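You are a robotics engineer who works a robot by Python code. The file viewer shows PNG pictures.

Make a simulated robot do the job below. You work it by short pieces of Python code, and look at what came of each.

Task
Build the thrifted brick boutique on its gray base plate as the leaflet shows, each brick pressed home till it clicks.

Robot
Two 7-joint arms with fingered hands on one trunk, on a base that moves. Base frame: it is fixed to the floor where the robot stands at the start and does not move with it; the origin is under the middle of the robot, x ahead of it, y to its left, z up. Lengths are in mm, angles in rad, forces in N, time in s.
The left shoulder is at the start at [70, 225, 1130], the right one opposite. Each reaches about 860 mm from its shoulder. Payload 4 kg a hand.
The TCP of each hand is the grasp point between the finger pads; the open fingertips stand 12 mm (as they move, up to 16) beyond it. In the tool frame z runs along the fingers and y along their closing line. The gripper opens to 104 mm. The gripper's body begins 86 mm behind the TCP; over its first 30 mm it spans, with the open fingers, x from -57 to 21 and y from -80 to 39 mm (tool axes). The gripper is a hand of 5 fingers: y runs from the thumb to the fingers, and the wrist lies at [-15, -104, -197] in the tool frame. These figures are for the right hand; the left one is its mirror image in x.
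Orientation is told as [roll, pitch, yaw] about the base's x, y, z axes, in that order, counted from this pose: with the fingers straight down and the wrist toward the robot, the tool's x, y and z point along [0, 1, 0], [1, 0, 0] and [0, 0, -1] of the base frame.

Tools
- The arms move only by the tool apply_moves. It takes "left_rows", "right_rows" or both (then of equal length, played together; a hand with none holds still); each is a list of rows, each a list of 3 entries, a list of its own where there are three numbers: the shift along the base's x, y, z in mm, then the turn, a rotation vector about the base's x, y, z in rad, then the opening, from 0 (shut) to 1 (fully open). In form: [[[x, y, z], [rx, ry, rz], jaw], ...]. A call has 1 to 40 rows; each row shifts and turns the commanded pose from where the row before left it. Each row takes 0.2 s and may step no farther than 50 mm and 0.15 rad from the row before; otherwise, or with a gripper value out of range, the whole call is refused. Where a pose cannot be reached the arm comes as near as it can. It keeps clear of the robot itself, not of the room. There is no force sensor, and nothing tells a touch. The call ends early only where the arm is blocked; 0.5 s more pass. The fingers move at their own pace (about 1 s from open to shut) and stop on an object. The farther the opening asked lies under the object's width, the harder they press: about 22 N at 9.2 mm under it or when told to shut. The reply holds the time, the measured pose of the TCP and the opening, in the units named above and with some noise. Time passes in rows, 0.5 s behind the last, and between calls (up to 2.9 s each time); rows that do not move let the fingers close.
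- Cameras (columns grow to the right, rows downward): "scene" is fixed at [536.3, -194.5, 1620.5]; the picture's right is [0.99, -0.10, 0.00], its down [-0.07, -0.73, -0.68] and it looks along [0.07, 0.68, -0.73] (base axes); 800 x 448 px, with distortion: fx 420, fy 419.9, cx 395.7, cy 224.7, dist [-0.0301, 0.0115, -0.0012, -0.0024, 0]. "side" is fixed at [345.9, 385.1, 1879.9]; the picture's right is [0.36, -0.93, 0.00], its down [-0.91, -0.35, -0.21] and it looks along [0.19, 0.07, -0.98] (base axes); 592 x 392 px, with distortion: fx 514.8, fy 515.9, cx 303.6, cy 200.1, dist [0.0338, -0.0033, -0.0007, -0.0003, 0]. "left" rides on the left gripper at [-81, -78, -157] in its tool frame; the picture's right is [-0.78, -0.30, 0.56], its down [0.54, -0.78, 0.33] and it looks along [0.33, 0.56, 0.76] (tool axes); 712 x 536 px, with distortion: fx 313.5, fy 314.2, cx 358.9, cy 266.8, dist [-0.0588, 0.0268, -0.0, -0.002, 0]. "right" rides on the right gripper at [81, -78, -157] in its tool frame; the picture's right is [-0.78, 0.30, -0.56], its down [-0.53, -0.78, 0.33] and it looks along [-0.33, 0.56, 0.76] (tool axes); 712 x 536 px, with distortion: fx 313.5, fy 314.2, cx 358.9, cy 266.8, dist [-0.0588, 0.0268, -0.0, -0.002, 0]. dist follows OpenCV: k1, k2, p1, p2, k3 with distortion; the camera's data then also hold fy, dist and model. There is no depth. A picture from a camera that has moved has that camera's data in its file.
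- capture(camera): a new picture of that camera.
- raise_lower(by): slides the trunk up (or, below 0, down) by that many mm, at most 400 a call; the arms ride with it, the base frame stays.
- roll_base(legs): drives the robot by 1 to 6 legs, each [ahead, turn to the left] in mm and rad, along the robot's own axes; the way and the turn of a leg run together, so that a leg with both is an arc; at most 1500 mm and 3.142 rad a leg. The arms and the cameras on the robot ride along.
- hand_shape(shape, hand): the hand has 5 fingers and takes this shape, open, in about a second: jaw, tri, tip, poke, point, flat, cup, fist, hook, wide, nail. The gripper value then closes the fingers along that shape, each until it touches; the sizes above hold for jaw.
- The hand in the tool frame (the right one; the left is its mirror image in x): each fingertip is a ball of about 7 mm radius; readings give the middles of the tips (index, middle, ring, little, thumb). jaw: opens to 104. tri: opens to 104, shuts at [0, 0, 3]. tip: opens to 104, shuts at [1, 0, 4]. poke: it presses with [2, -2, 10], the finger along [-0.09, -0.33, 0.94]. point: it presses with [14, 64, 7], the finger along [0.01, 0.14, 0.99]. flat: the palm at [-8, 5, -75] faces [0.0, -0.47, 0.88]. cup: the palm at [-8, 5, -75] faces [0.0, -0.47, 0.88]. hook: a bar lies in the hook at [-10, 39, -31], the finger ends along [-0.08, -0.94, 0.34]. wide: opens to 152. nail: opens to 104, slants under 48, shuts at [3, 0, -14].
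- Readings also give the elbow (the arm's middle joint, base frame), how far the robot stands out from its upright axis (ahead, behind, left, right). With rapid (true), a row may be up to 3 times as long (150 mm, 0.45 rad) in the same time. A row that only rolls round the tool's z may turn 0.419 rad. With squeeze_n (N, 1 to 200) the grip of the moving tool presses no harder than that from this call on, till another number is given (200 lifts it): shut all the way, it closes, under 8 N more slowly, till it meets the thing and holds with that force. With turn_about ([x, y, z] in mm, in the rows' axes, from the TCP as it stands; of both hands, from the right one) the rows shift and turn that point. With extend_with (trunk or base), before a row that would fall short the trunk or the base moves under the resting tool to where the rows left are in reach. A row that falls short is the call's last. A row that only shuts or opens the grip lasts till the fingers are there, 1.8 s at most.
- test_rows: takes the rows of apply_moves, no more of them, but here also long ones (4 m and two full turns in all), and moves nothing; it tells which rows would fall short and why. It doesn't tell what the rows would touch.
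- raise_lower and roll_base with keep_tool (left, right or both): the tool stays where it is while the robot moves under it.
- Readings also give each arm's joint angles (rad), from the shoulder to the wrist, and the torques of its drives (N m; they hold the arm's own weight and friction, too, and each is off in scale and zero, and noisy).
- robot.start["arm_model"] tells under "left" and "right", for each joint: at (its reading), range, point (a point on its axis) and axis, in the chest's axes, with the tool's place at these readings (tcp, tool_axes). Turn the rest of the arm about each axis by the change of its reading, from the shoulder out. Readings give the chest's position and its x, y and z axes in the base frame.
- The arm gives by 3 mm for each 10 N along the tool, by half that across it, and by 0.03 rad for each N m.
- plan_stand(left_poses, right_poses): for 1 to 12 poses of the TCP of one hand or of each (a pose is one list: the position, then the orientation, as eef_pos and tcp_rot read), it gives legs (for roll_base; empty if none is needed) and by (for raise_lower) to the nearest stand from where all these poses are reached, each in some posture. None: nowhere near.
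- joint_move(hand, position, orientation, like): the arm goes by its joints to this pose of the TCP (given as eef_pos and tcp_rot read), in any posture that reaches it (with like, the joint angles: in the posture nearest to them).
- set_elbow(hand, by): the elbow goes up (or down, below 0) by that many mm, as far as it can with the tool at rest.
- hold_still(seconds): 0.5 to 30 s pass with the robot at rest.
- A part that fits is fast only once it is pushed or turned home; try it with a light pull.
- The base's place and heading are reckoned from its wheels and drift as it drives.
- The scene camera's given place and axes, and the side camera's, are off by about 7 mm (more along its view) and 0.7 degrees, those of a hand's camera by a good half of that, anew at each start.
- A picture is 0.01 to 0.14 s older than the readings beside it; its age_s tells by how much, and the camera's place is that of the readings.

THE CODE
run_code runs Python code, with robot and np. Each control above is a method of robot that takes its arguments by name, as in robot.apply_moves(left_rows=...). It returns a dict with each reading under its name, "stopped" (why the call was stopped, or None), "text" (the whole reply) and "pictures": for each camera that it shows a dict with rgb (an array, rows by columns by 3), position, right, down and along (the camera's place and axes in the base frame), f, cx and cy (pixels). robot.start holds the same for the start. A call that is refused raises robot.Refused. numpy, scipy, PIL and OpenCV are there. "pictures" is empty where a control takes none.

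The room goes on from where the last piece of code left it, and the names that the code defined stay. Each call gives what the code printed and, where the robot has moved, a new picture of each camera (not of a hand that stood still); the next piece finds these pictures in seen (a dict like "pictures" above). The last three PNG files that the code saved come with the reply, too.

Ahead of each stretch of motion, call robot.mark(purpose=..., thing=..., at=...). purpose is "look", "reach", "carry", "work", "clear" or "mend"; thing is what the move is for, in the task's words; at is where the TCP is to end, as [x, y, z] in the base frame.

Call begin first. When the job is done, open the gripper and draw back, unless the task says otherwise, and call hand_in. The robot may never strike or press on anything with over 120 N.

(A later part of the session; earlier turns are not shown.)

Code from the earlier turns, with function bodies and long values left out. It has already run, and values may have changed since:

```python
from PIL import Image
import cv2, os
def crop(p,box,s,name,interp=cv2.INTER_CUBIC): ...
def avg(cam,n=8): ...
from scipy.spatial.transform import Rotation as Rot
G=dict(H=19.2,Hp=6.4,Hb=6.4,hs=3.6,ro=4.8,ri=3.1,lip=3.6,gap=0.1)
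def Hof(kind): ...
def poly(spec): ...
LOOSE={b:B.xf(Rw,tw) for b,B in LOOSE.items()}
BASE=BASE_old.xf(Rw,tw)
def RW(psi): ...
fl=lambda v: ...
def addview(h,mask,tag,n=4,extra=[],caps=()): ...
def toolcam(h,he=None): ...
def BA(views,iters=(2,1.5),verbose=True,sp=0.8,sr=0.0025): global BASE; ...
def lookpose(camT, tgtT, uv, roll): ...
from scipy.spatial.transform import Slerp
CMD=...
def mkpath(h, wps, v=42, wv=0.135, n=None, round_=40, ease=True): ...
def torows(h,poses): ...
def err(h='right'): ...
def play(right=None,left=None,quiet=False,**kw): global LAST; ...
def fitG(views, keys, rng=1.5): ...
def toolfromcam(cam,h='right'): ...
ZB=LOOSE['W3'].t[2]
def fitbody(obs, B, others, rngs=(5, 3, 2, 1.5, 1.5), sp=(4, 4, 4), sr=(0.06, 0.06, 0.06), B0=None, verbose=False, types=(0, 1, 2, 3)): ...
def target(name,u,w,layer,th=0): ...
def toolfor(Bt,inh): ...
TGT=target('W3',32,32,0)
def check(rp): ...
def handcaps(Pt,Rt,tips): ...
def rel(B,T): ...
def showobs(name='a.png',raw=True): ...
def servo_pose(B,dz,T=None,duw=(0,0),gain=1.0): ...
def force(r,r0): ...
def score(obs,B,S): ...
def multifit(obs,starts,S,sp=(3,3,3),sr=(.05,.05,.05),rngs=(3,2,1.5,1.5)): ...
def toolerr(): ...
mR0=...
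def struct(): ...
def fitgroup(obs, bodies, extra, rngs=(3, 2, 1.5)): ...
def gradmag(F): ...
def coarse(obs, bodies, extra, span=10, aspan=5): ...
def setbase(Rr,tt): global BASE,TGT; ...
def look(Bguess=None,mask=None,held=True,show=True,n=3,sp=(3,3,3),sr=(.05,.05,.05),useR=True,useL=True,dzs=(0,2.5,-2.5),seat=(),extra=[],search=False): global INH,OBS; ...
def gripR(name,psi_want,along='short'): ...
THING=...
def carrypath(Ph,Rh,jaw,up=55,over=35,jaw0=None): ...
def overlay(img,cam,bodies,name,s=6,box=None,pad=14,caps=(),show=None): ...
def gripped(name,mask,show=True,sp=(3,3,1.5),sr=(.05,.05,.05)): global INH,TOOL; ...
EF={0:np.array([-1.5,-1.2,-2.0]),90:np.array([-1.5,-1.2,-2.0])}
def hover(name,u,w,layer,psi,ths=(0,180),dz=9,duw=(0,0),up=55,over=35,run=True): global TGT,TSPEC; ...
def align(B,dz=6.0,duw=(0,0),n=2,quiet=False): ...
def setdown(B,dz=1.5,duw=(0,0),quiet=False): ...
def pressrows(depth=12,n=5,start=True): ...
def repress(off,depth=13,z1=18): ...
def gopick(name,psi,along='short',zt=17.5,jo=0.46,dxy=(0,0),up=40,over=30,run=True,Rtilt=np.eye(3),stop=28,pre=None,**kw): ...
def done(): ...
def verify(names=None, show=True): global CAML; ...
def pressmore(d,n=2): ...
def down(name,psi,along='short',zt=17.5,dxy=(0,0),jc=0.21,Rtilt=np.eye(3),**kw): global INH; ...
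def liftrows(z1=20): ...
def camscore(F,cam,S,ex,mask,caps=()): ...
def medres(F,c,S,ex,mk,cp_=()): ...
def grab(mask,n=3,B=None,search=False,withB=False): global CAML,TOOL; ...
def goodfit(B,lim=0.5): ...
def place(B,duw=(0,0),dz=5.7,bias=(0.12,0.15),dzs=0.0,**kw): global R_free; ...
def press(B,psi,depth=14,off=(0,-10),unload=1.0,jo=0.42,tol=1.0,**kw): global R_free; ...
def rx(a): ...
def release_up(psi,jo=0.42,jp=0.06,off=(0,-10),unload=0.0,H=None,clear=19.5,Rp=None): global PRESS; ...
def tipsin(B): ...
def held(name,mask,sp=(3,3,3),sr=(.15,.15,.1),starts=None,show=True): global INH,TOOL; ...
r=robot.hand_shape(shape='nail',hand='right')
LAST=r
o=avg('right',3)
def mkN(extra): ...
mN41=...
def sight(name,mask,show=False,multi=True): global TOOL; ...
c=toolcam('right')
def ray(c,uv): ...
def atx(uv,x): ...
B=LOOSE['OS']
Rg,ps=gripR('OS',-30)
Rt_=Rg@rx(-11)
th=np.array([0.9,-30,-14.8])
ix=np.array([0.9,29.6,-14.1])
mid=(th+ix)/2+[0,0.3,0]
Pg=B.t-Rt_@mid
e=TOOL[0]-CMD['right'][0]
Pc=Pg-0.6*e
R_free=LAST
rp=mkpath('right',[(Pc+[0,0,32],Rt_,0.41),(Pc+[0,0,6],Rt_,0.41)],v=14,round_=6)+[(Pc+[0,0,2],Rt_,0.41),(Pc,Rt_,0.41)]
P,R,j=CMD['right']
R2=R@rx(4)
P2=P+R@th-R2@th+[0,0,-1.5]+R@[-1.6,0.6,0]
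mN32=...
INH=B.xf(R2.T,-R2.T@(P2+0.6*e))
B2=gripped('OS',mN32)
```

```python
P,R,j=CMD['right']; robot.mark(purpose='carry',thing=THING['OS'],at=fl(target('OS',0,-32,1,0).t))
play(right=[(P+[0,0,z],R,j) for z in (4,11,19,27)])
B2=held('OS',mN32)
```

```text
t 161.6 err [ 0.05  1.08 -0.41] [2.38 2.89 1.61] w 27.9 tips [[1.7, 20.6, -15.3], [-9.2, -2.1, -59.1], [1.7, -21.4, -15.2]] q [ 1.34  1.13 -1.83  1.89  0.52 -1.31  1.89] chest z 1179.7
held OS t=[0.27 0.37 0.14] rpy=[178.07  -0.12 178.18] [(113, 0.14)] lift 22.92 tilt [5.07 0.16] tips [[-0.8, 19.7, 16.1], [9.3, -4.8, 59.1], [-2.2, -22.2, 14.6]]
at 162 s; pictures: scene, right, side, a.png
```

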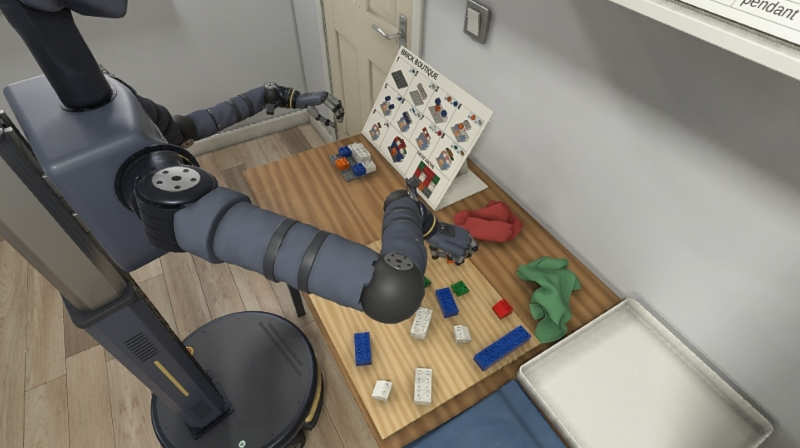

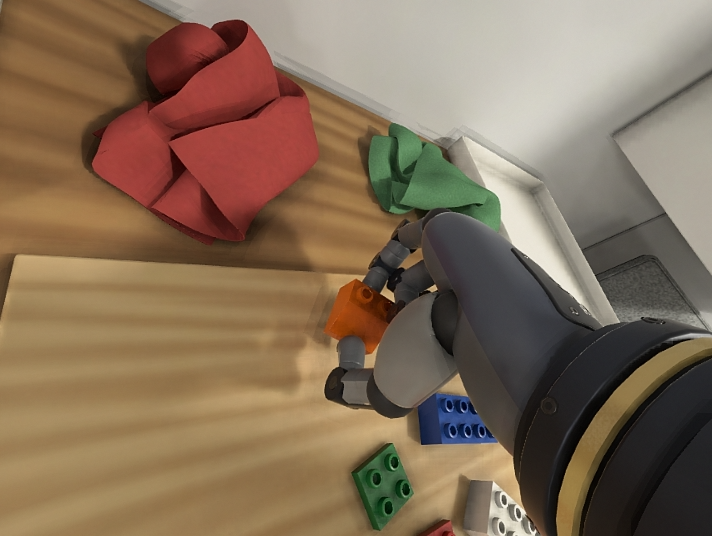

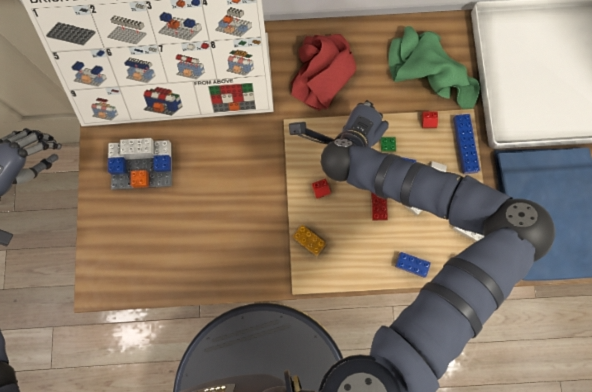

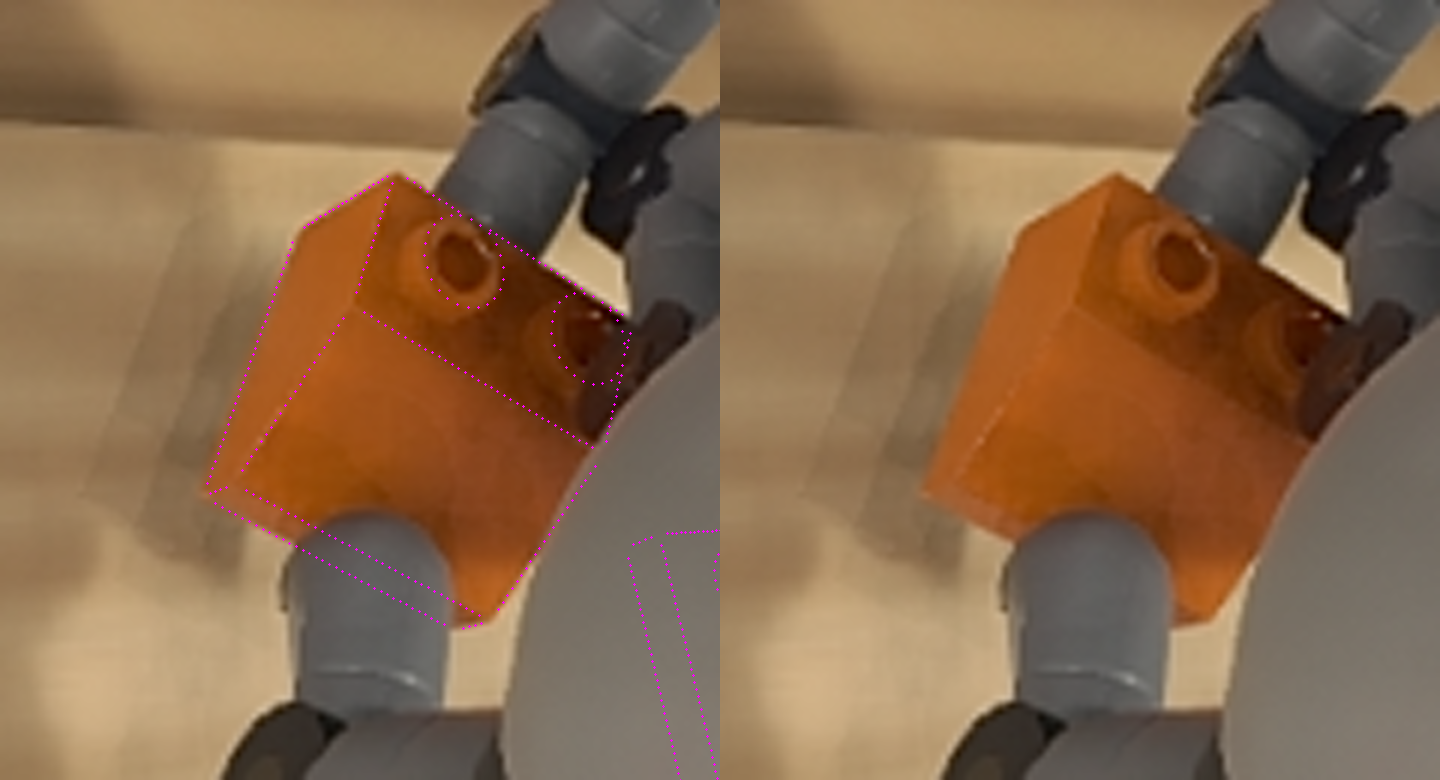

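```python
r=robot.capture(camera='right'); print(r['t'],r.get('right_fingertips'),r.get('right_gripper_width'))
B2=held('OS',mN32)
o=avg('right',4); crop(np.clip(255*(o['f32']/255)**.7,0,255).astype(np.uint8),(310,260,410,410),8,'b.png')
```

```text
Traceback (most recent call last):
  File "code89", line 1, in <module>
    r=robot.capture(camera='right'); print(r['t'],r.get('right_fingertips'),r.get('right_gripper_width'))
                                           ~^^^^^
KeyError: 't'
at 162 s; pictures: none, as the robot has not moved
```

```python
B2=held('OS',mN32)
o=avg('right',4); crop(np.clip(255*(o['f32']/255)**.7,0,255).astype(np.uint8),(310,260,410,410),8,'b.png')
```

```text
held OS t=[0.19 0.46 0.29] rpy=[178.03  -0.12 177.97] [(113, 0.16)] lift 22.87 tilt [5.04 0.15] tips [[-0.8, 19.6, 16.3], [9.2, -4.9, 59.3], [-2.3, -22.3, 14.7]]
at 162 s; pictures: a.png, b.png
```

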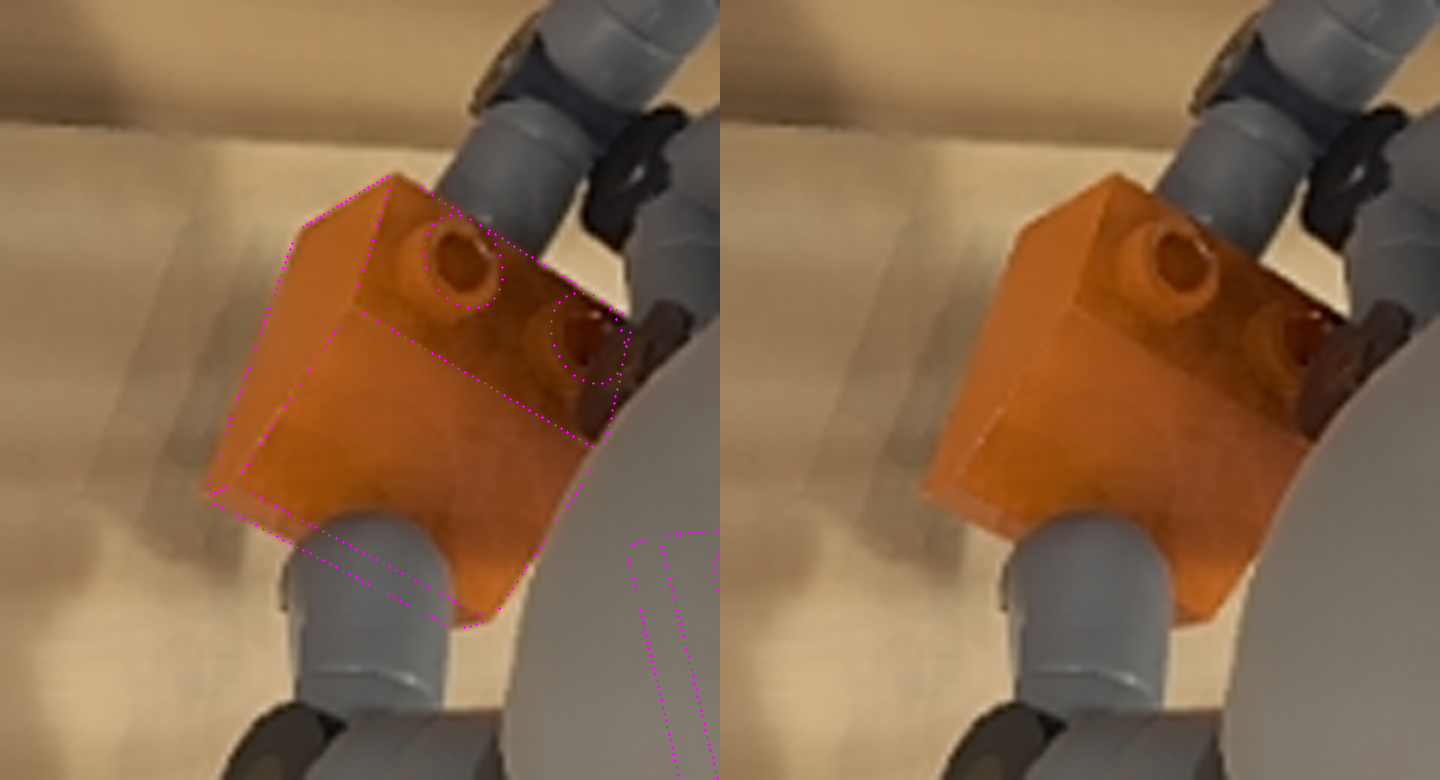

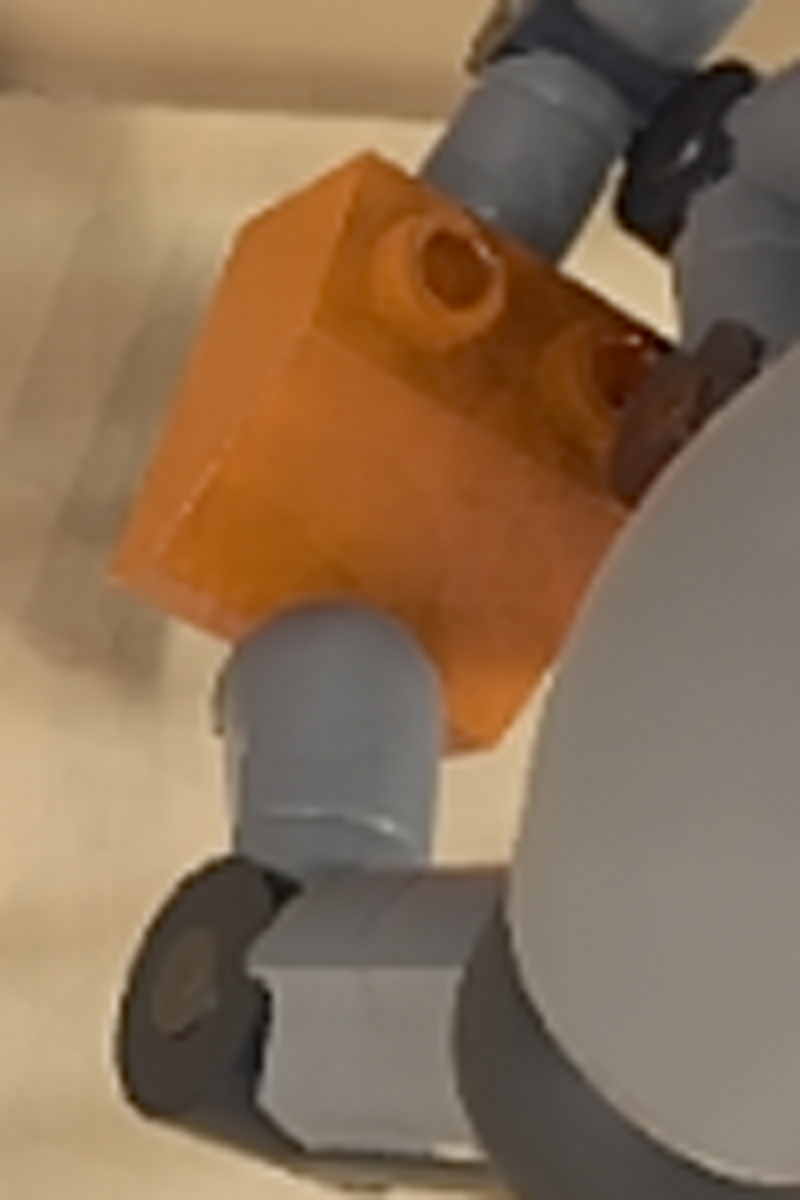

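```python
INH.t=INH.t+np.array([0.3,-1.2,-0.4])*0.5
rp=hover('OS',0,-32,1,0,ths=(0,),dz=9,up=35,over=30)
R_free=LAST; B=look(mask=mN32)
```

```text
('OS', 0, -32, 1, 0) rot from nominal 2.8 rows 16
t 165.5 err [ 0.64  0.52 -1.49] [ 1.75 -4.24  4.01] w 26.9 tips [[3.4, 20.6, -13.8], [-9.2, -2.1, -59.1], [1.7, -21.4, -15.2]] q [ 1.32  0.02 -1.74  1.42  0.67 -1.49  1.8 ] chest z 1177.9
plate moved [-0.03  0.11] 0.01 fitR (1131, 0.29) fitL (1302, 0.35)
OS off uwz [-0.04  0.11 10.9 ] rot [-0.58  0.01 -0.48] fit [(118, 0.16), (172, 0.23)] | tool-cmd [-1.2  -1.06 -0.89] [ 0.22  0.06 -0.  ] inh [ 1.21 -0.16 -1.  ] [177.23  -0.06 178.43]
at 166 s; pictures: scene, right, side, a.png
```

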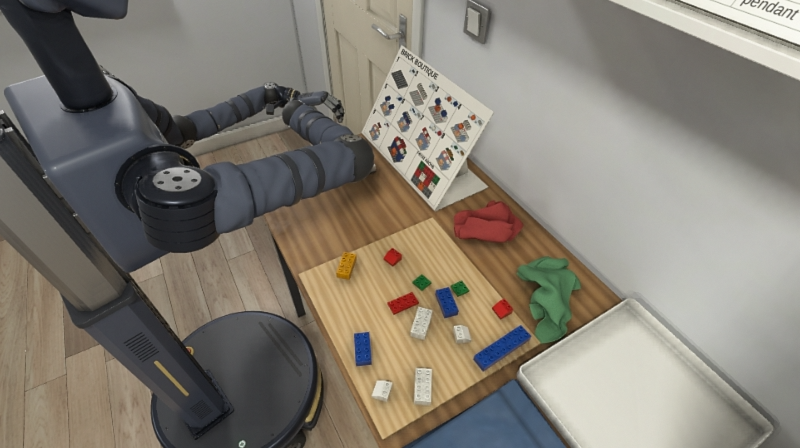

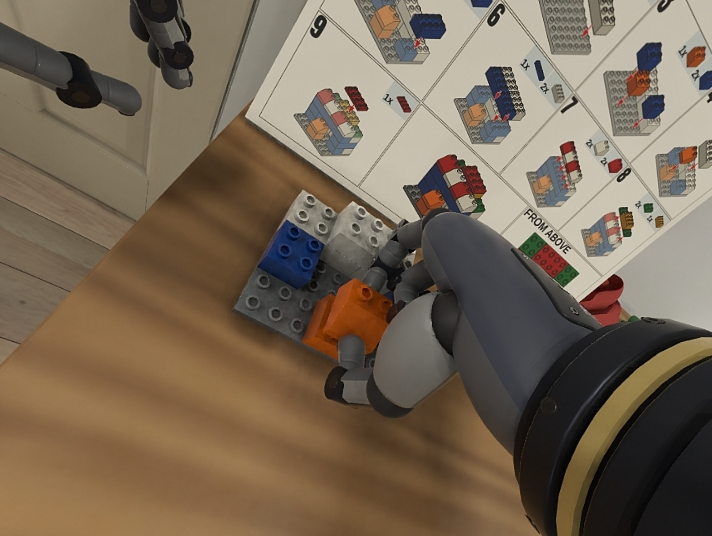

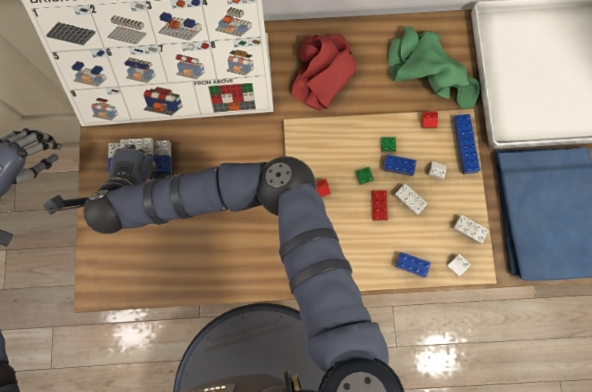

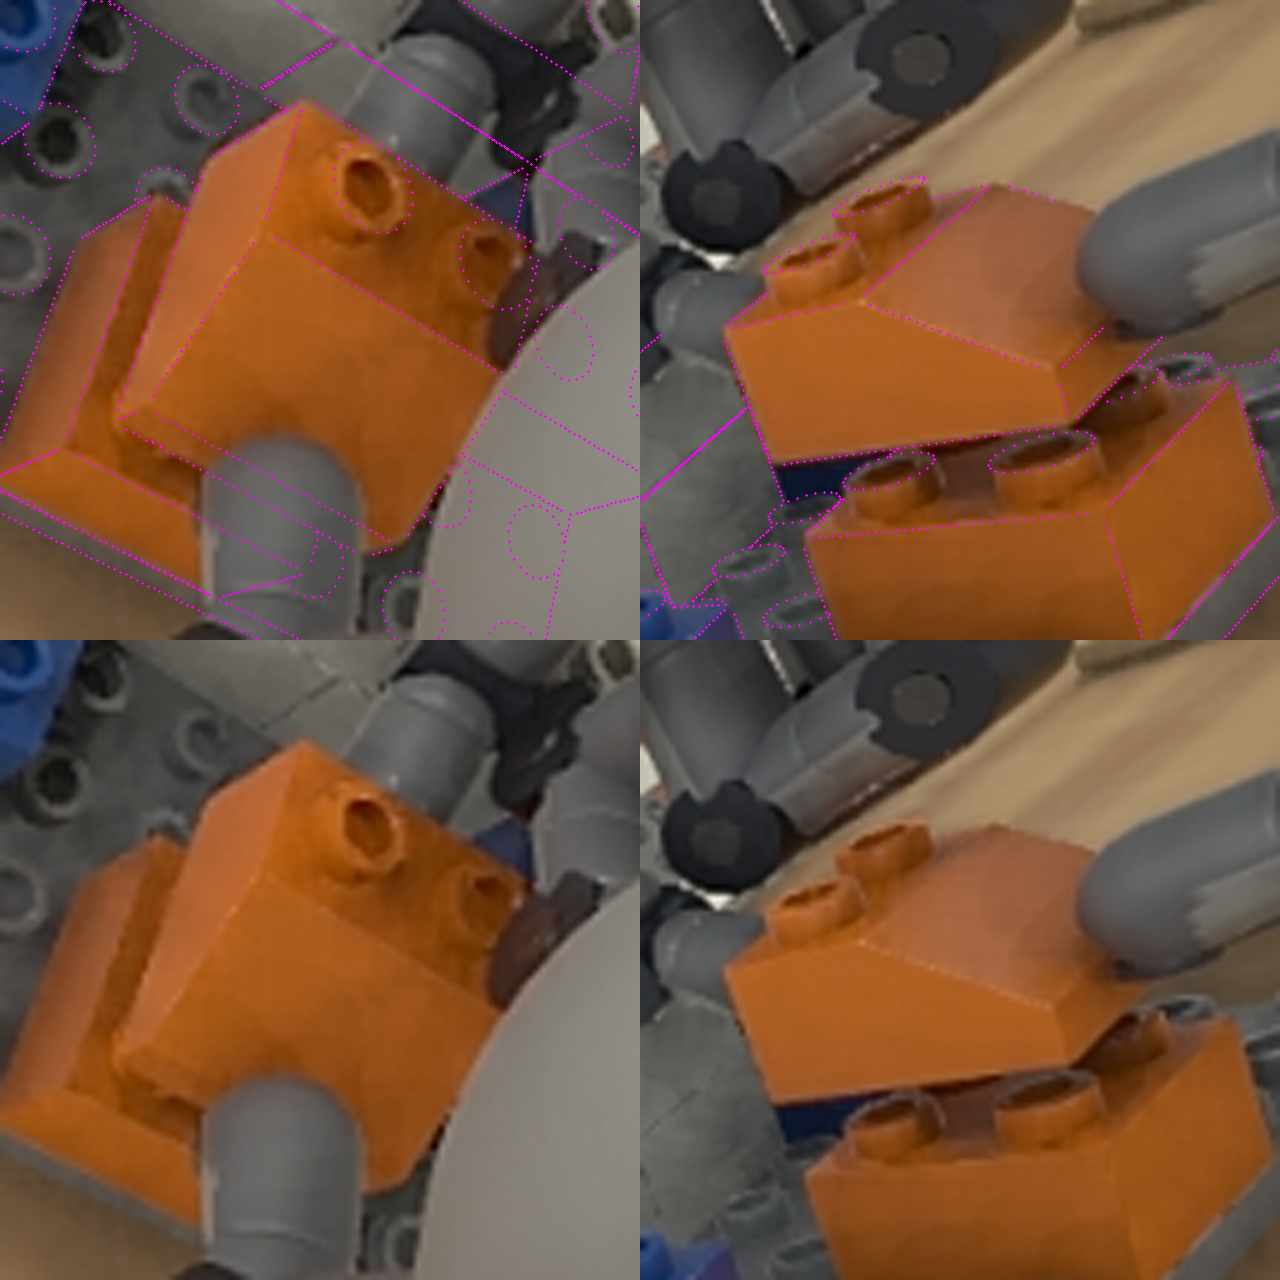

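```python
MASK=mN32
setdown(B,1.5,(0.12,0.15)); print('force',force(LAST,R_free)); B=look(seat=(4,))
```

```text
t 166.4 err [-0.09  1.94  2.41] [-0.17 -4.92  1.53] w 26.9 tips [[1.6, 21.2, -13.4], [-9.2, -2.1, -59.1], [1.7, -21.4, -15.2]] q [ 1.32  0.01 -1.77  1.41  0.66 -1.47  1.81] chest z 1178.8
force [-0.78  0.5  -5.93]
plate moved [-1.15 -0.24] 0.16 fitR (1086, 0.29) fitL (1196, 0.35)
OS off uwz [ 0.24 -0.08  3.34] rot [ 1.18  0.69 -0.37] fit [(120, 0.19), (171, 0.27)] | tool-cmd [-1.96 -1.44  0.8 ] [ 0.23 -0.13  0.25] inh [ 1.39 -0.22 -1.16] [178.4   -0.91 178.93]
at 166 s; pictures: scene, right, side, a.png
```

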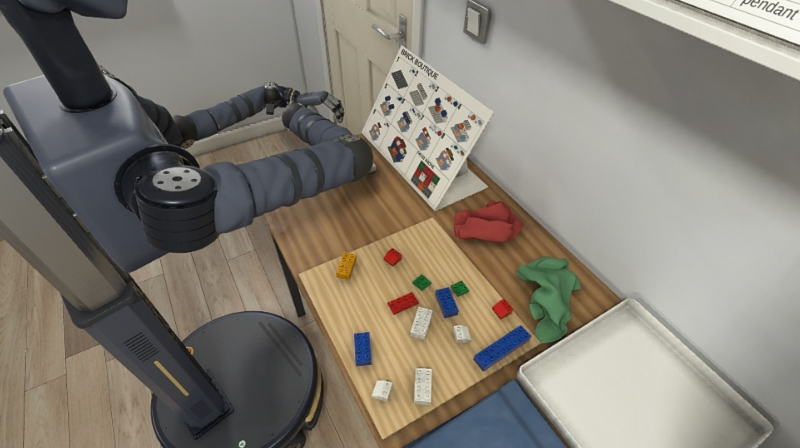

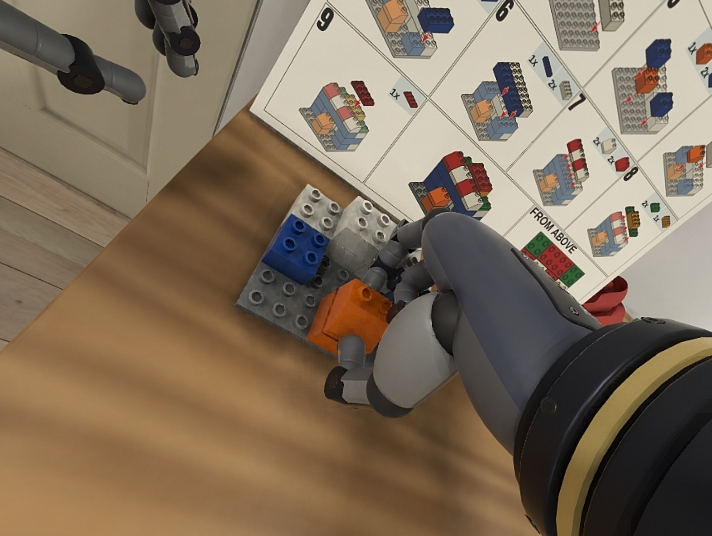

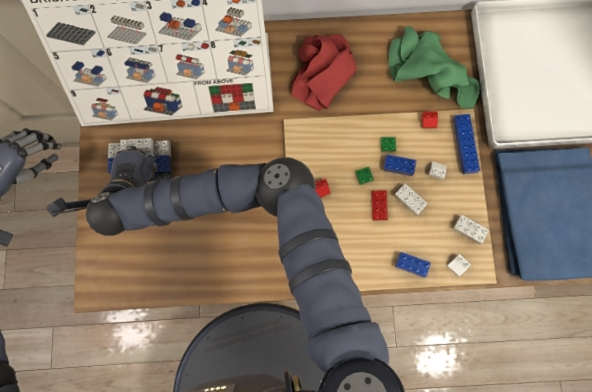

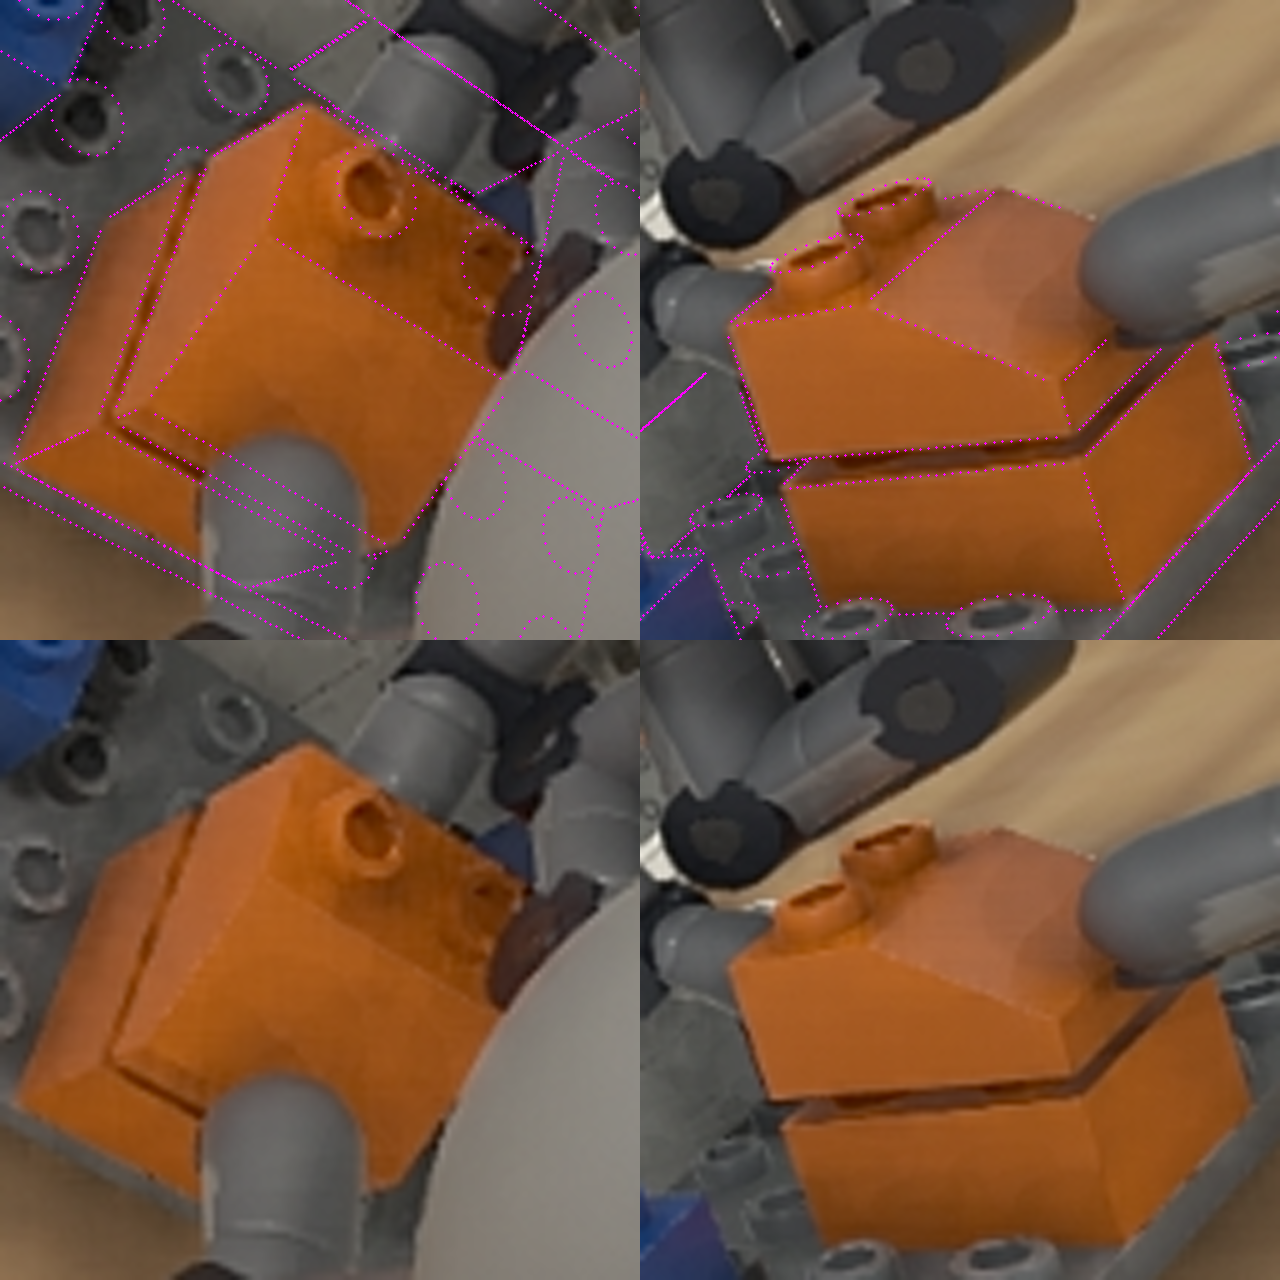

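```python
def nail_release(B,psi=0,off=(0,-6.5),jo=0.38,unload=2.5,clear=26,jp=0.06):
    global PRESS,LAST,R_free
    robot.mark(purpose='work',thing=THING[B.name],at=fl(TGT.t+[0,0,Hof(B.spec[2])+14]))
    P,R,j=CMD['right']; Rp=RW(psi); H=Hof(TGT.spec[2]); top=TGT.t+[0,0,H+G['hs']]+Rp@[off[0],off[1],0]
    Pb=top+[0,0,clear]-BASE.R@EF[psi]; Pa=P+[0,0,unload]; sl=Slerp([0,1],Rot.from_matrix([R,Rp]))
    PRESS=dict(top=top,R=Rp,psi=psi,jp=jp,Pb=Pb); h=Pb[2]-Pa[2]
    rp=[(Pa,R,jo),(Pa,R,jo),(Pa+[0,0,h*.2],R,jo),(Pa+[0,0,h*.5],R,jo),(np.r_[(Pa[:2]+Pb[:2])/2,Pa[2]+h*.85],sl(.5).as_matrix(),jo+.03),(Pb,Rp,jo+.08)]
    play(right=rp,quiet=True,squeeze_n=200)
    LAST=robot.hand_shape(shape='tri',hand='right'); CMD['right'][2]=1.0
    play(right=[(Pb,Rp,0.6),(Pb-[0,0,2],Rp,0.3),(Pb-[0,0,4],Rp,jp),(Pb-[0,0,6.5],Rp,jp)]); R_free=LAST
    return look(Bguess=B,held=False,dzs=(0,),seat=(3.8,),mask=mR0)
B=nail_release(B)
```

```text
t 170.9 err [-0.65  0.38 -0.59] [ 5.27 -4.15  2.6 ] w 10.3 tips [[8.9, 12.0, 3.2], [-9.0, 11.6, 3.7], [-0.5, -13.3, 2.3]] q [ 1.38  0.04 -1.71  1.49  0.74 -1.51  1.76] chest z 1182.3
plate moved [ 0.6  -0.52] -0.09 fitR (1158, 0.25) fitL (1304, 0.36)
OS off uwz [ 0.4  -0.05  3.46] rot [ 0.28  0.2  -0.22] fit [(115, 0.16), (201, 0.4)] | tool-cmd [-0.82 -1.74 -2.26] [0.24 0.2  0.12]
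at 171 s; pictures: scene, right, side, a.png
```

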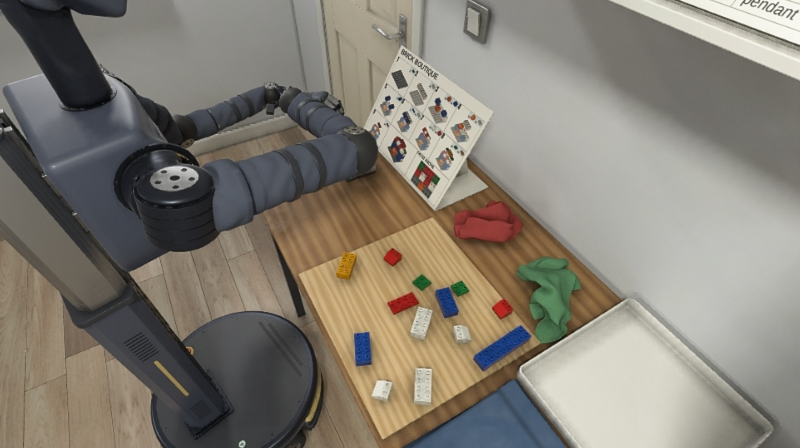

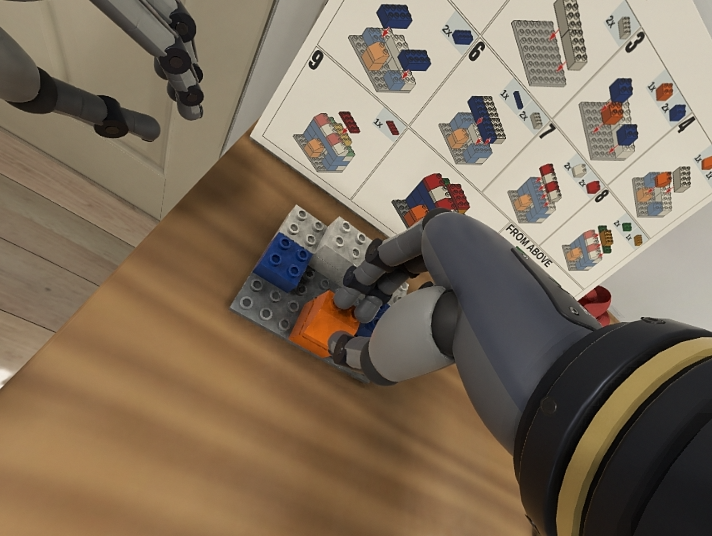

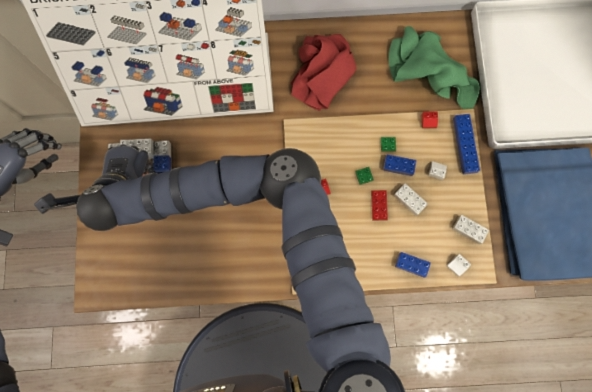

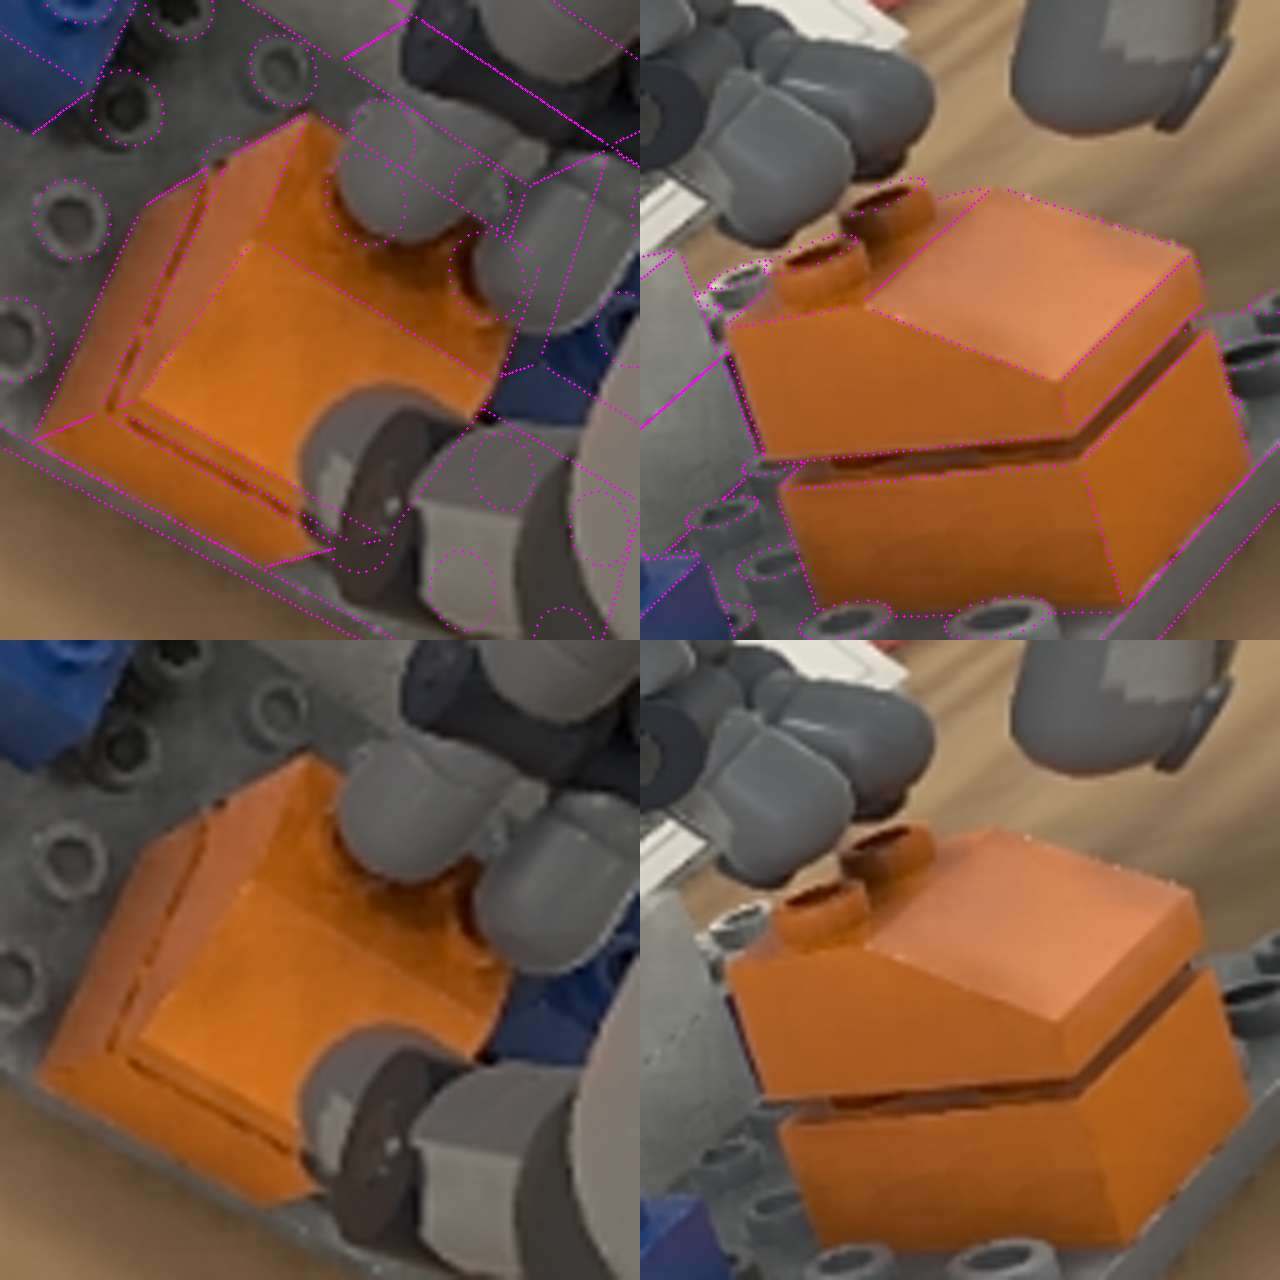

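```python
PRESS['top']=TGT.t+[0,0,Hof('s')+G['hs']]+PRESS['R']@[0,-7.0,0]
play(right=pressrows(15)); print('force',force(LAST,R_free)); B=look(Bguess=B,held=False,dzs=(0,),seat=(0,2),mask=mR0); print('tool-top',BASE.R.T@(TOOL[0]-PRESS['top']))
```

```text
t 172.4 err [ 0.62  4.75 15.41] [ 30.08 -14.57   3.87] w 6.1 tips [[10.1, 9.6, 2.5], [-8.6, 9.0, 2.9], [-0.4, -11.2, 2.3]] q [ 1.36  0.05 -1.71  1.49  0.7  -1.49  1.77] chest z 1180.4
force [  4.21  -5.26 -26.22]
plate moved [-0.99 -0.09] 0.12 fitR (1142, 0.25) fitL (1278, 0.31)
OS off uwz [ 0.42 -0.21  0.34] rot [-2.6   0.14 -0.3 ] fit [(79, 0.14), (150, 0.23)] | tool-cmd [-6.77  2.02 13.58] [1.31 1.22 0.19]
tool-top [ 0.33  1.61 11.28]
at 172 s; pictures: scene, right, side, a.png
```

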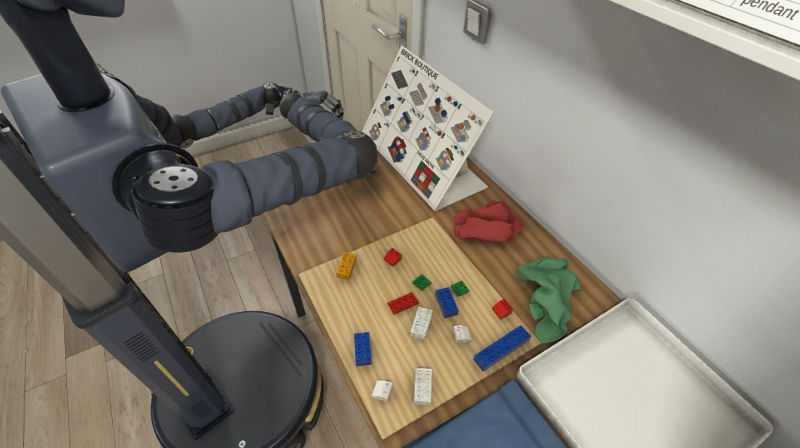

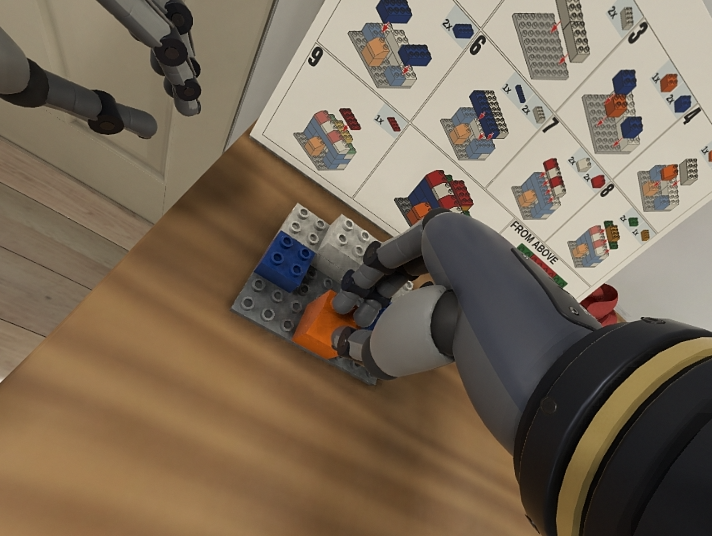

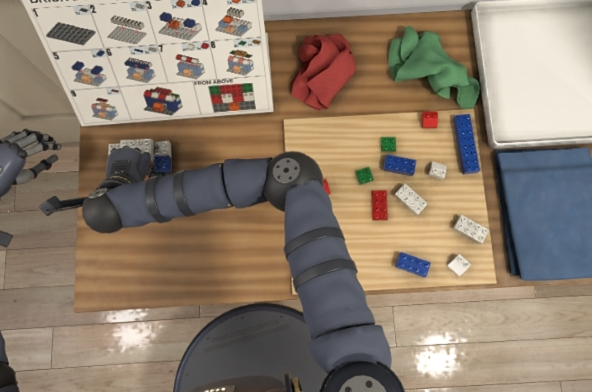

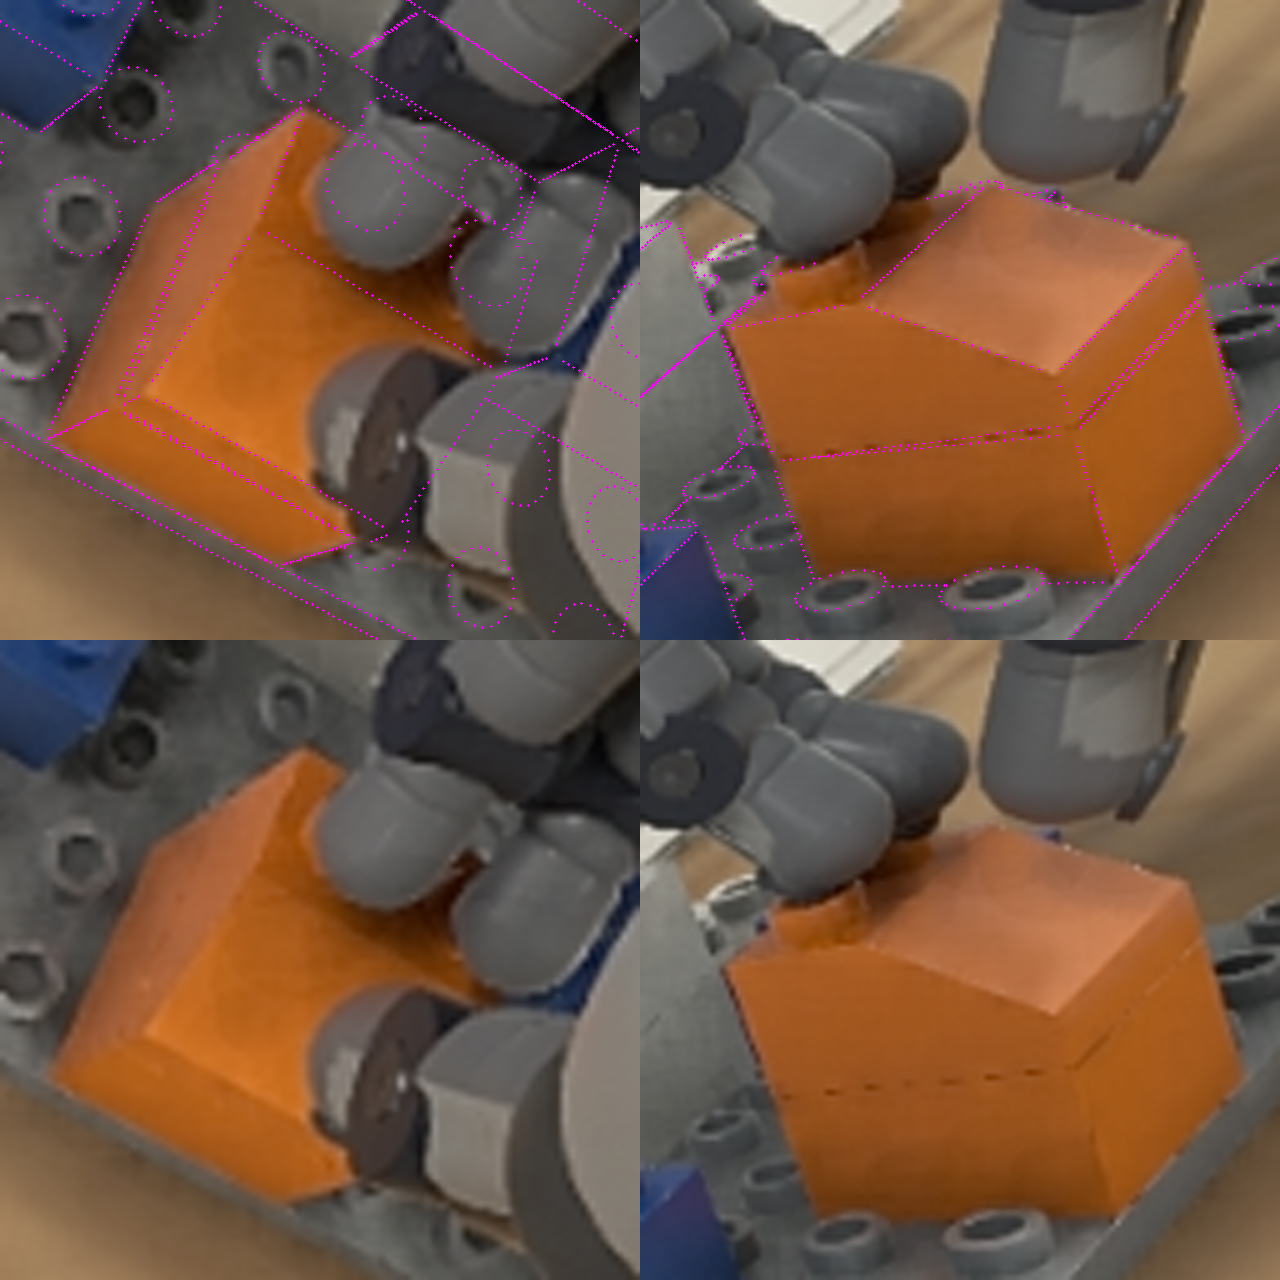

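```python
pl=avg('left',8); img=np.clip(255*(pl['f32']/255)**.7,0,255).astype(np.uint8)
crop(img,(580,150,712,270),9,'b.png',cv2.INTER_LANCZOS4)
```

```text
at 172 s; pictures: b.png
```

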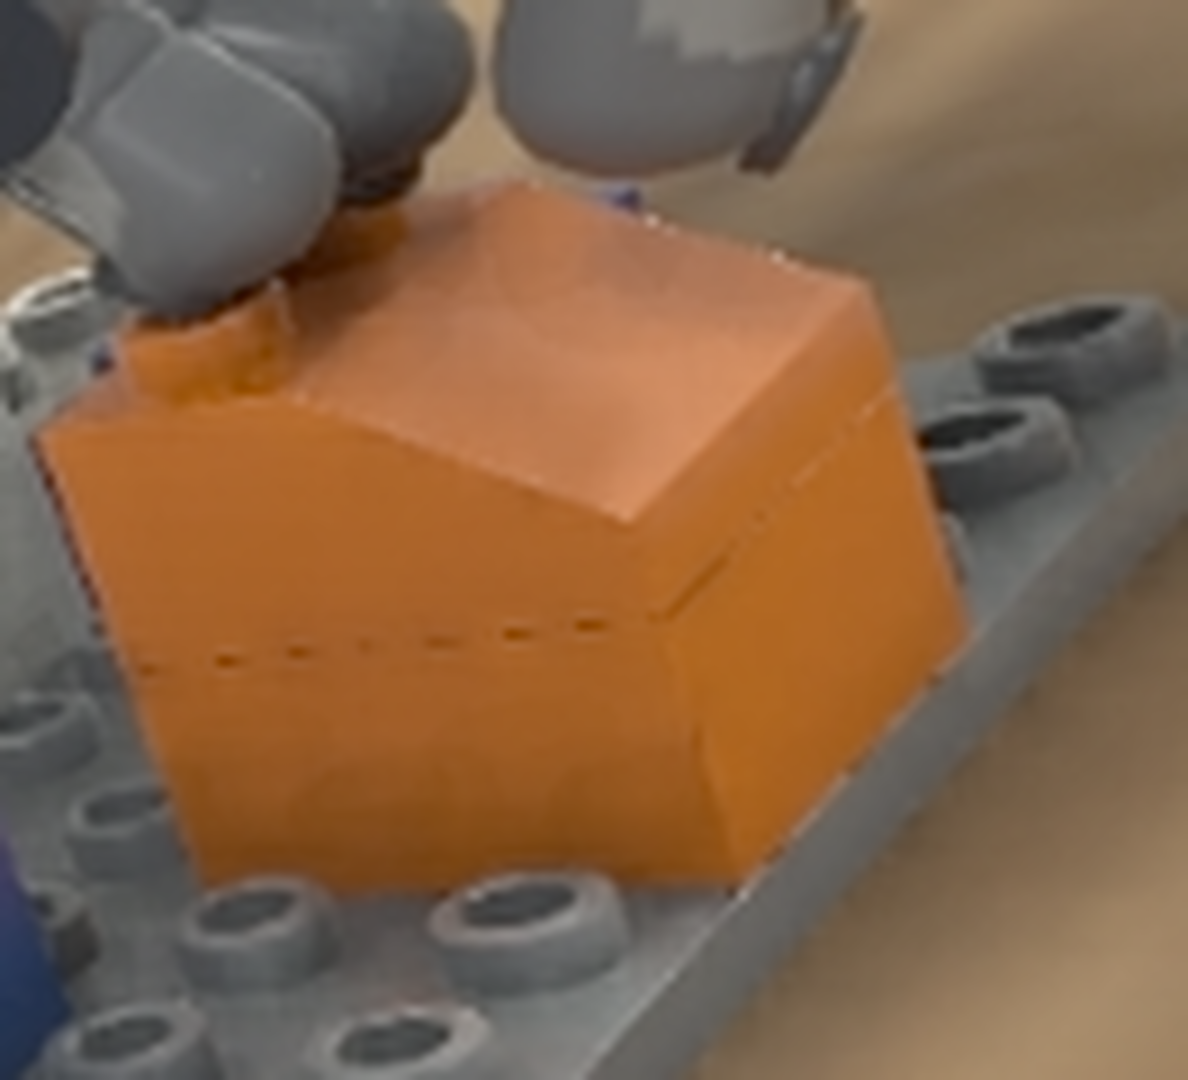

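```python
def surf(b,step=2.0):
    E=poly(b.spec)[0]; pts=[np.linspace(e[0],e[1],max(2,int(np.linalg.norm(e[1]-e[0])/step))) for e in E]
    nx,ny,k=b.spec; H=Hof(k)
    for i in range(nx):
        for j in range(ny):
            if k=='s' and j==0: continue
            a=np.linspace(0,2*np.pi,12,endpoint=False); pts.append(np.c_[(i-(nx-1)/2)*16+4.7*np.cos(a),(j-(ny-1)/2)*16+4.7*np.sin(a),np.full(12,H+4.5)])
    return b.w(np.vstack(pts))
def clearance(P,R,tips,bodies):
    out=[]
    for b in bodies:
        X=surf(b); m=1e9
        for a,c,r in handcaps(P,R,tips):
            d=c-a; t=np.clip((X-a)@d/(d@d),0,1); m=min(m,(np.linalg.norm(X-a-t[:,None]*d,axis=1)-r).min())
        if m<15: out.append((b.name,round(m,1)))
    return out
def tritips(j): y=j*52+7.5; return [[9,y,3],[-9,y,3.5],[-25,-7,-55],[-37,-8,-61],[0,-y-1,2]]
for n in ('B4a','B4b'):
    Rg,ps=gripR(n,70,'long'); print(n,ps,clearance(LOOSE[n].t+[0,0,17.5],Rg,tritips(0.77),LOOSE.values()))
done(); rp=gopick('B4b',70,along='long',jo=0.77,pre=liftrows(20)); verify()
o=avg('right',3)
def gridpic(o,box=(250,180,480,470),s=4,name='b.png'):
    x0,y0,x1,y1=box; im=np.clip(255*(o['f32']/255)**.8,0,255).astype(np.uint8)
    c=cv2.resize(im[y0:y1,x0:x1],None,fx=s,fy=s,interpolation=cv2.INTER_CUBIC)
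    for x in range(x0,x1,10):
        cv2.line(c,((x-x0)*s,0),((x-x0)*s,8),(255,0,255),1)
        if x%20==0: cv2.putText(c,str(x),((x-x0)*s-12,22),0,0.45,(255,0,255),1)
    for y in range(y0,y1,10):
        cv2.line(c,(0,(y-y0)*s),(8,(y-y0)*s),(255,0,255),1); cv2.putText(c,str(y),(10,(y-y0)*s+4),0,0.45,(255,0,255),1)
    Image.fromarray(c).save(name)
gridpic(o)
```

```text
B4a 66.41749571779843 [('B4a', np.float64(7.1))]
B4b 75.42743305185263 [('B4b', np.float64(7.1)), ('WSa', np.float64(3.8)), ('Ga', np.float64(9.5)), ('Gb', np.float64(9.3))]
B4b psi 75.4 rows 24 at [557.19 -33.87 853.19]
t 177.5 err [-0.88  0.55 -1.09] [3.19 4.67 3.65] w 78.4 tips [[8.8, 47.0, 4.7], [-9.0, 47.0, 3.8], [-1.4, -47.7, 3.4]] q [ 1.35  1.48 -1.74  1.5   2.28 -0.98 -1.43] chest z 1179.9
verify OS dz 0.55 tilt [-2.04  0.45] [(207, 0.31)] plate moved [ 1.48 -0.66] -0.07
at 178 s; pictures: scene, right, side, v.png, b.png
```

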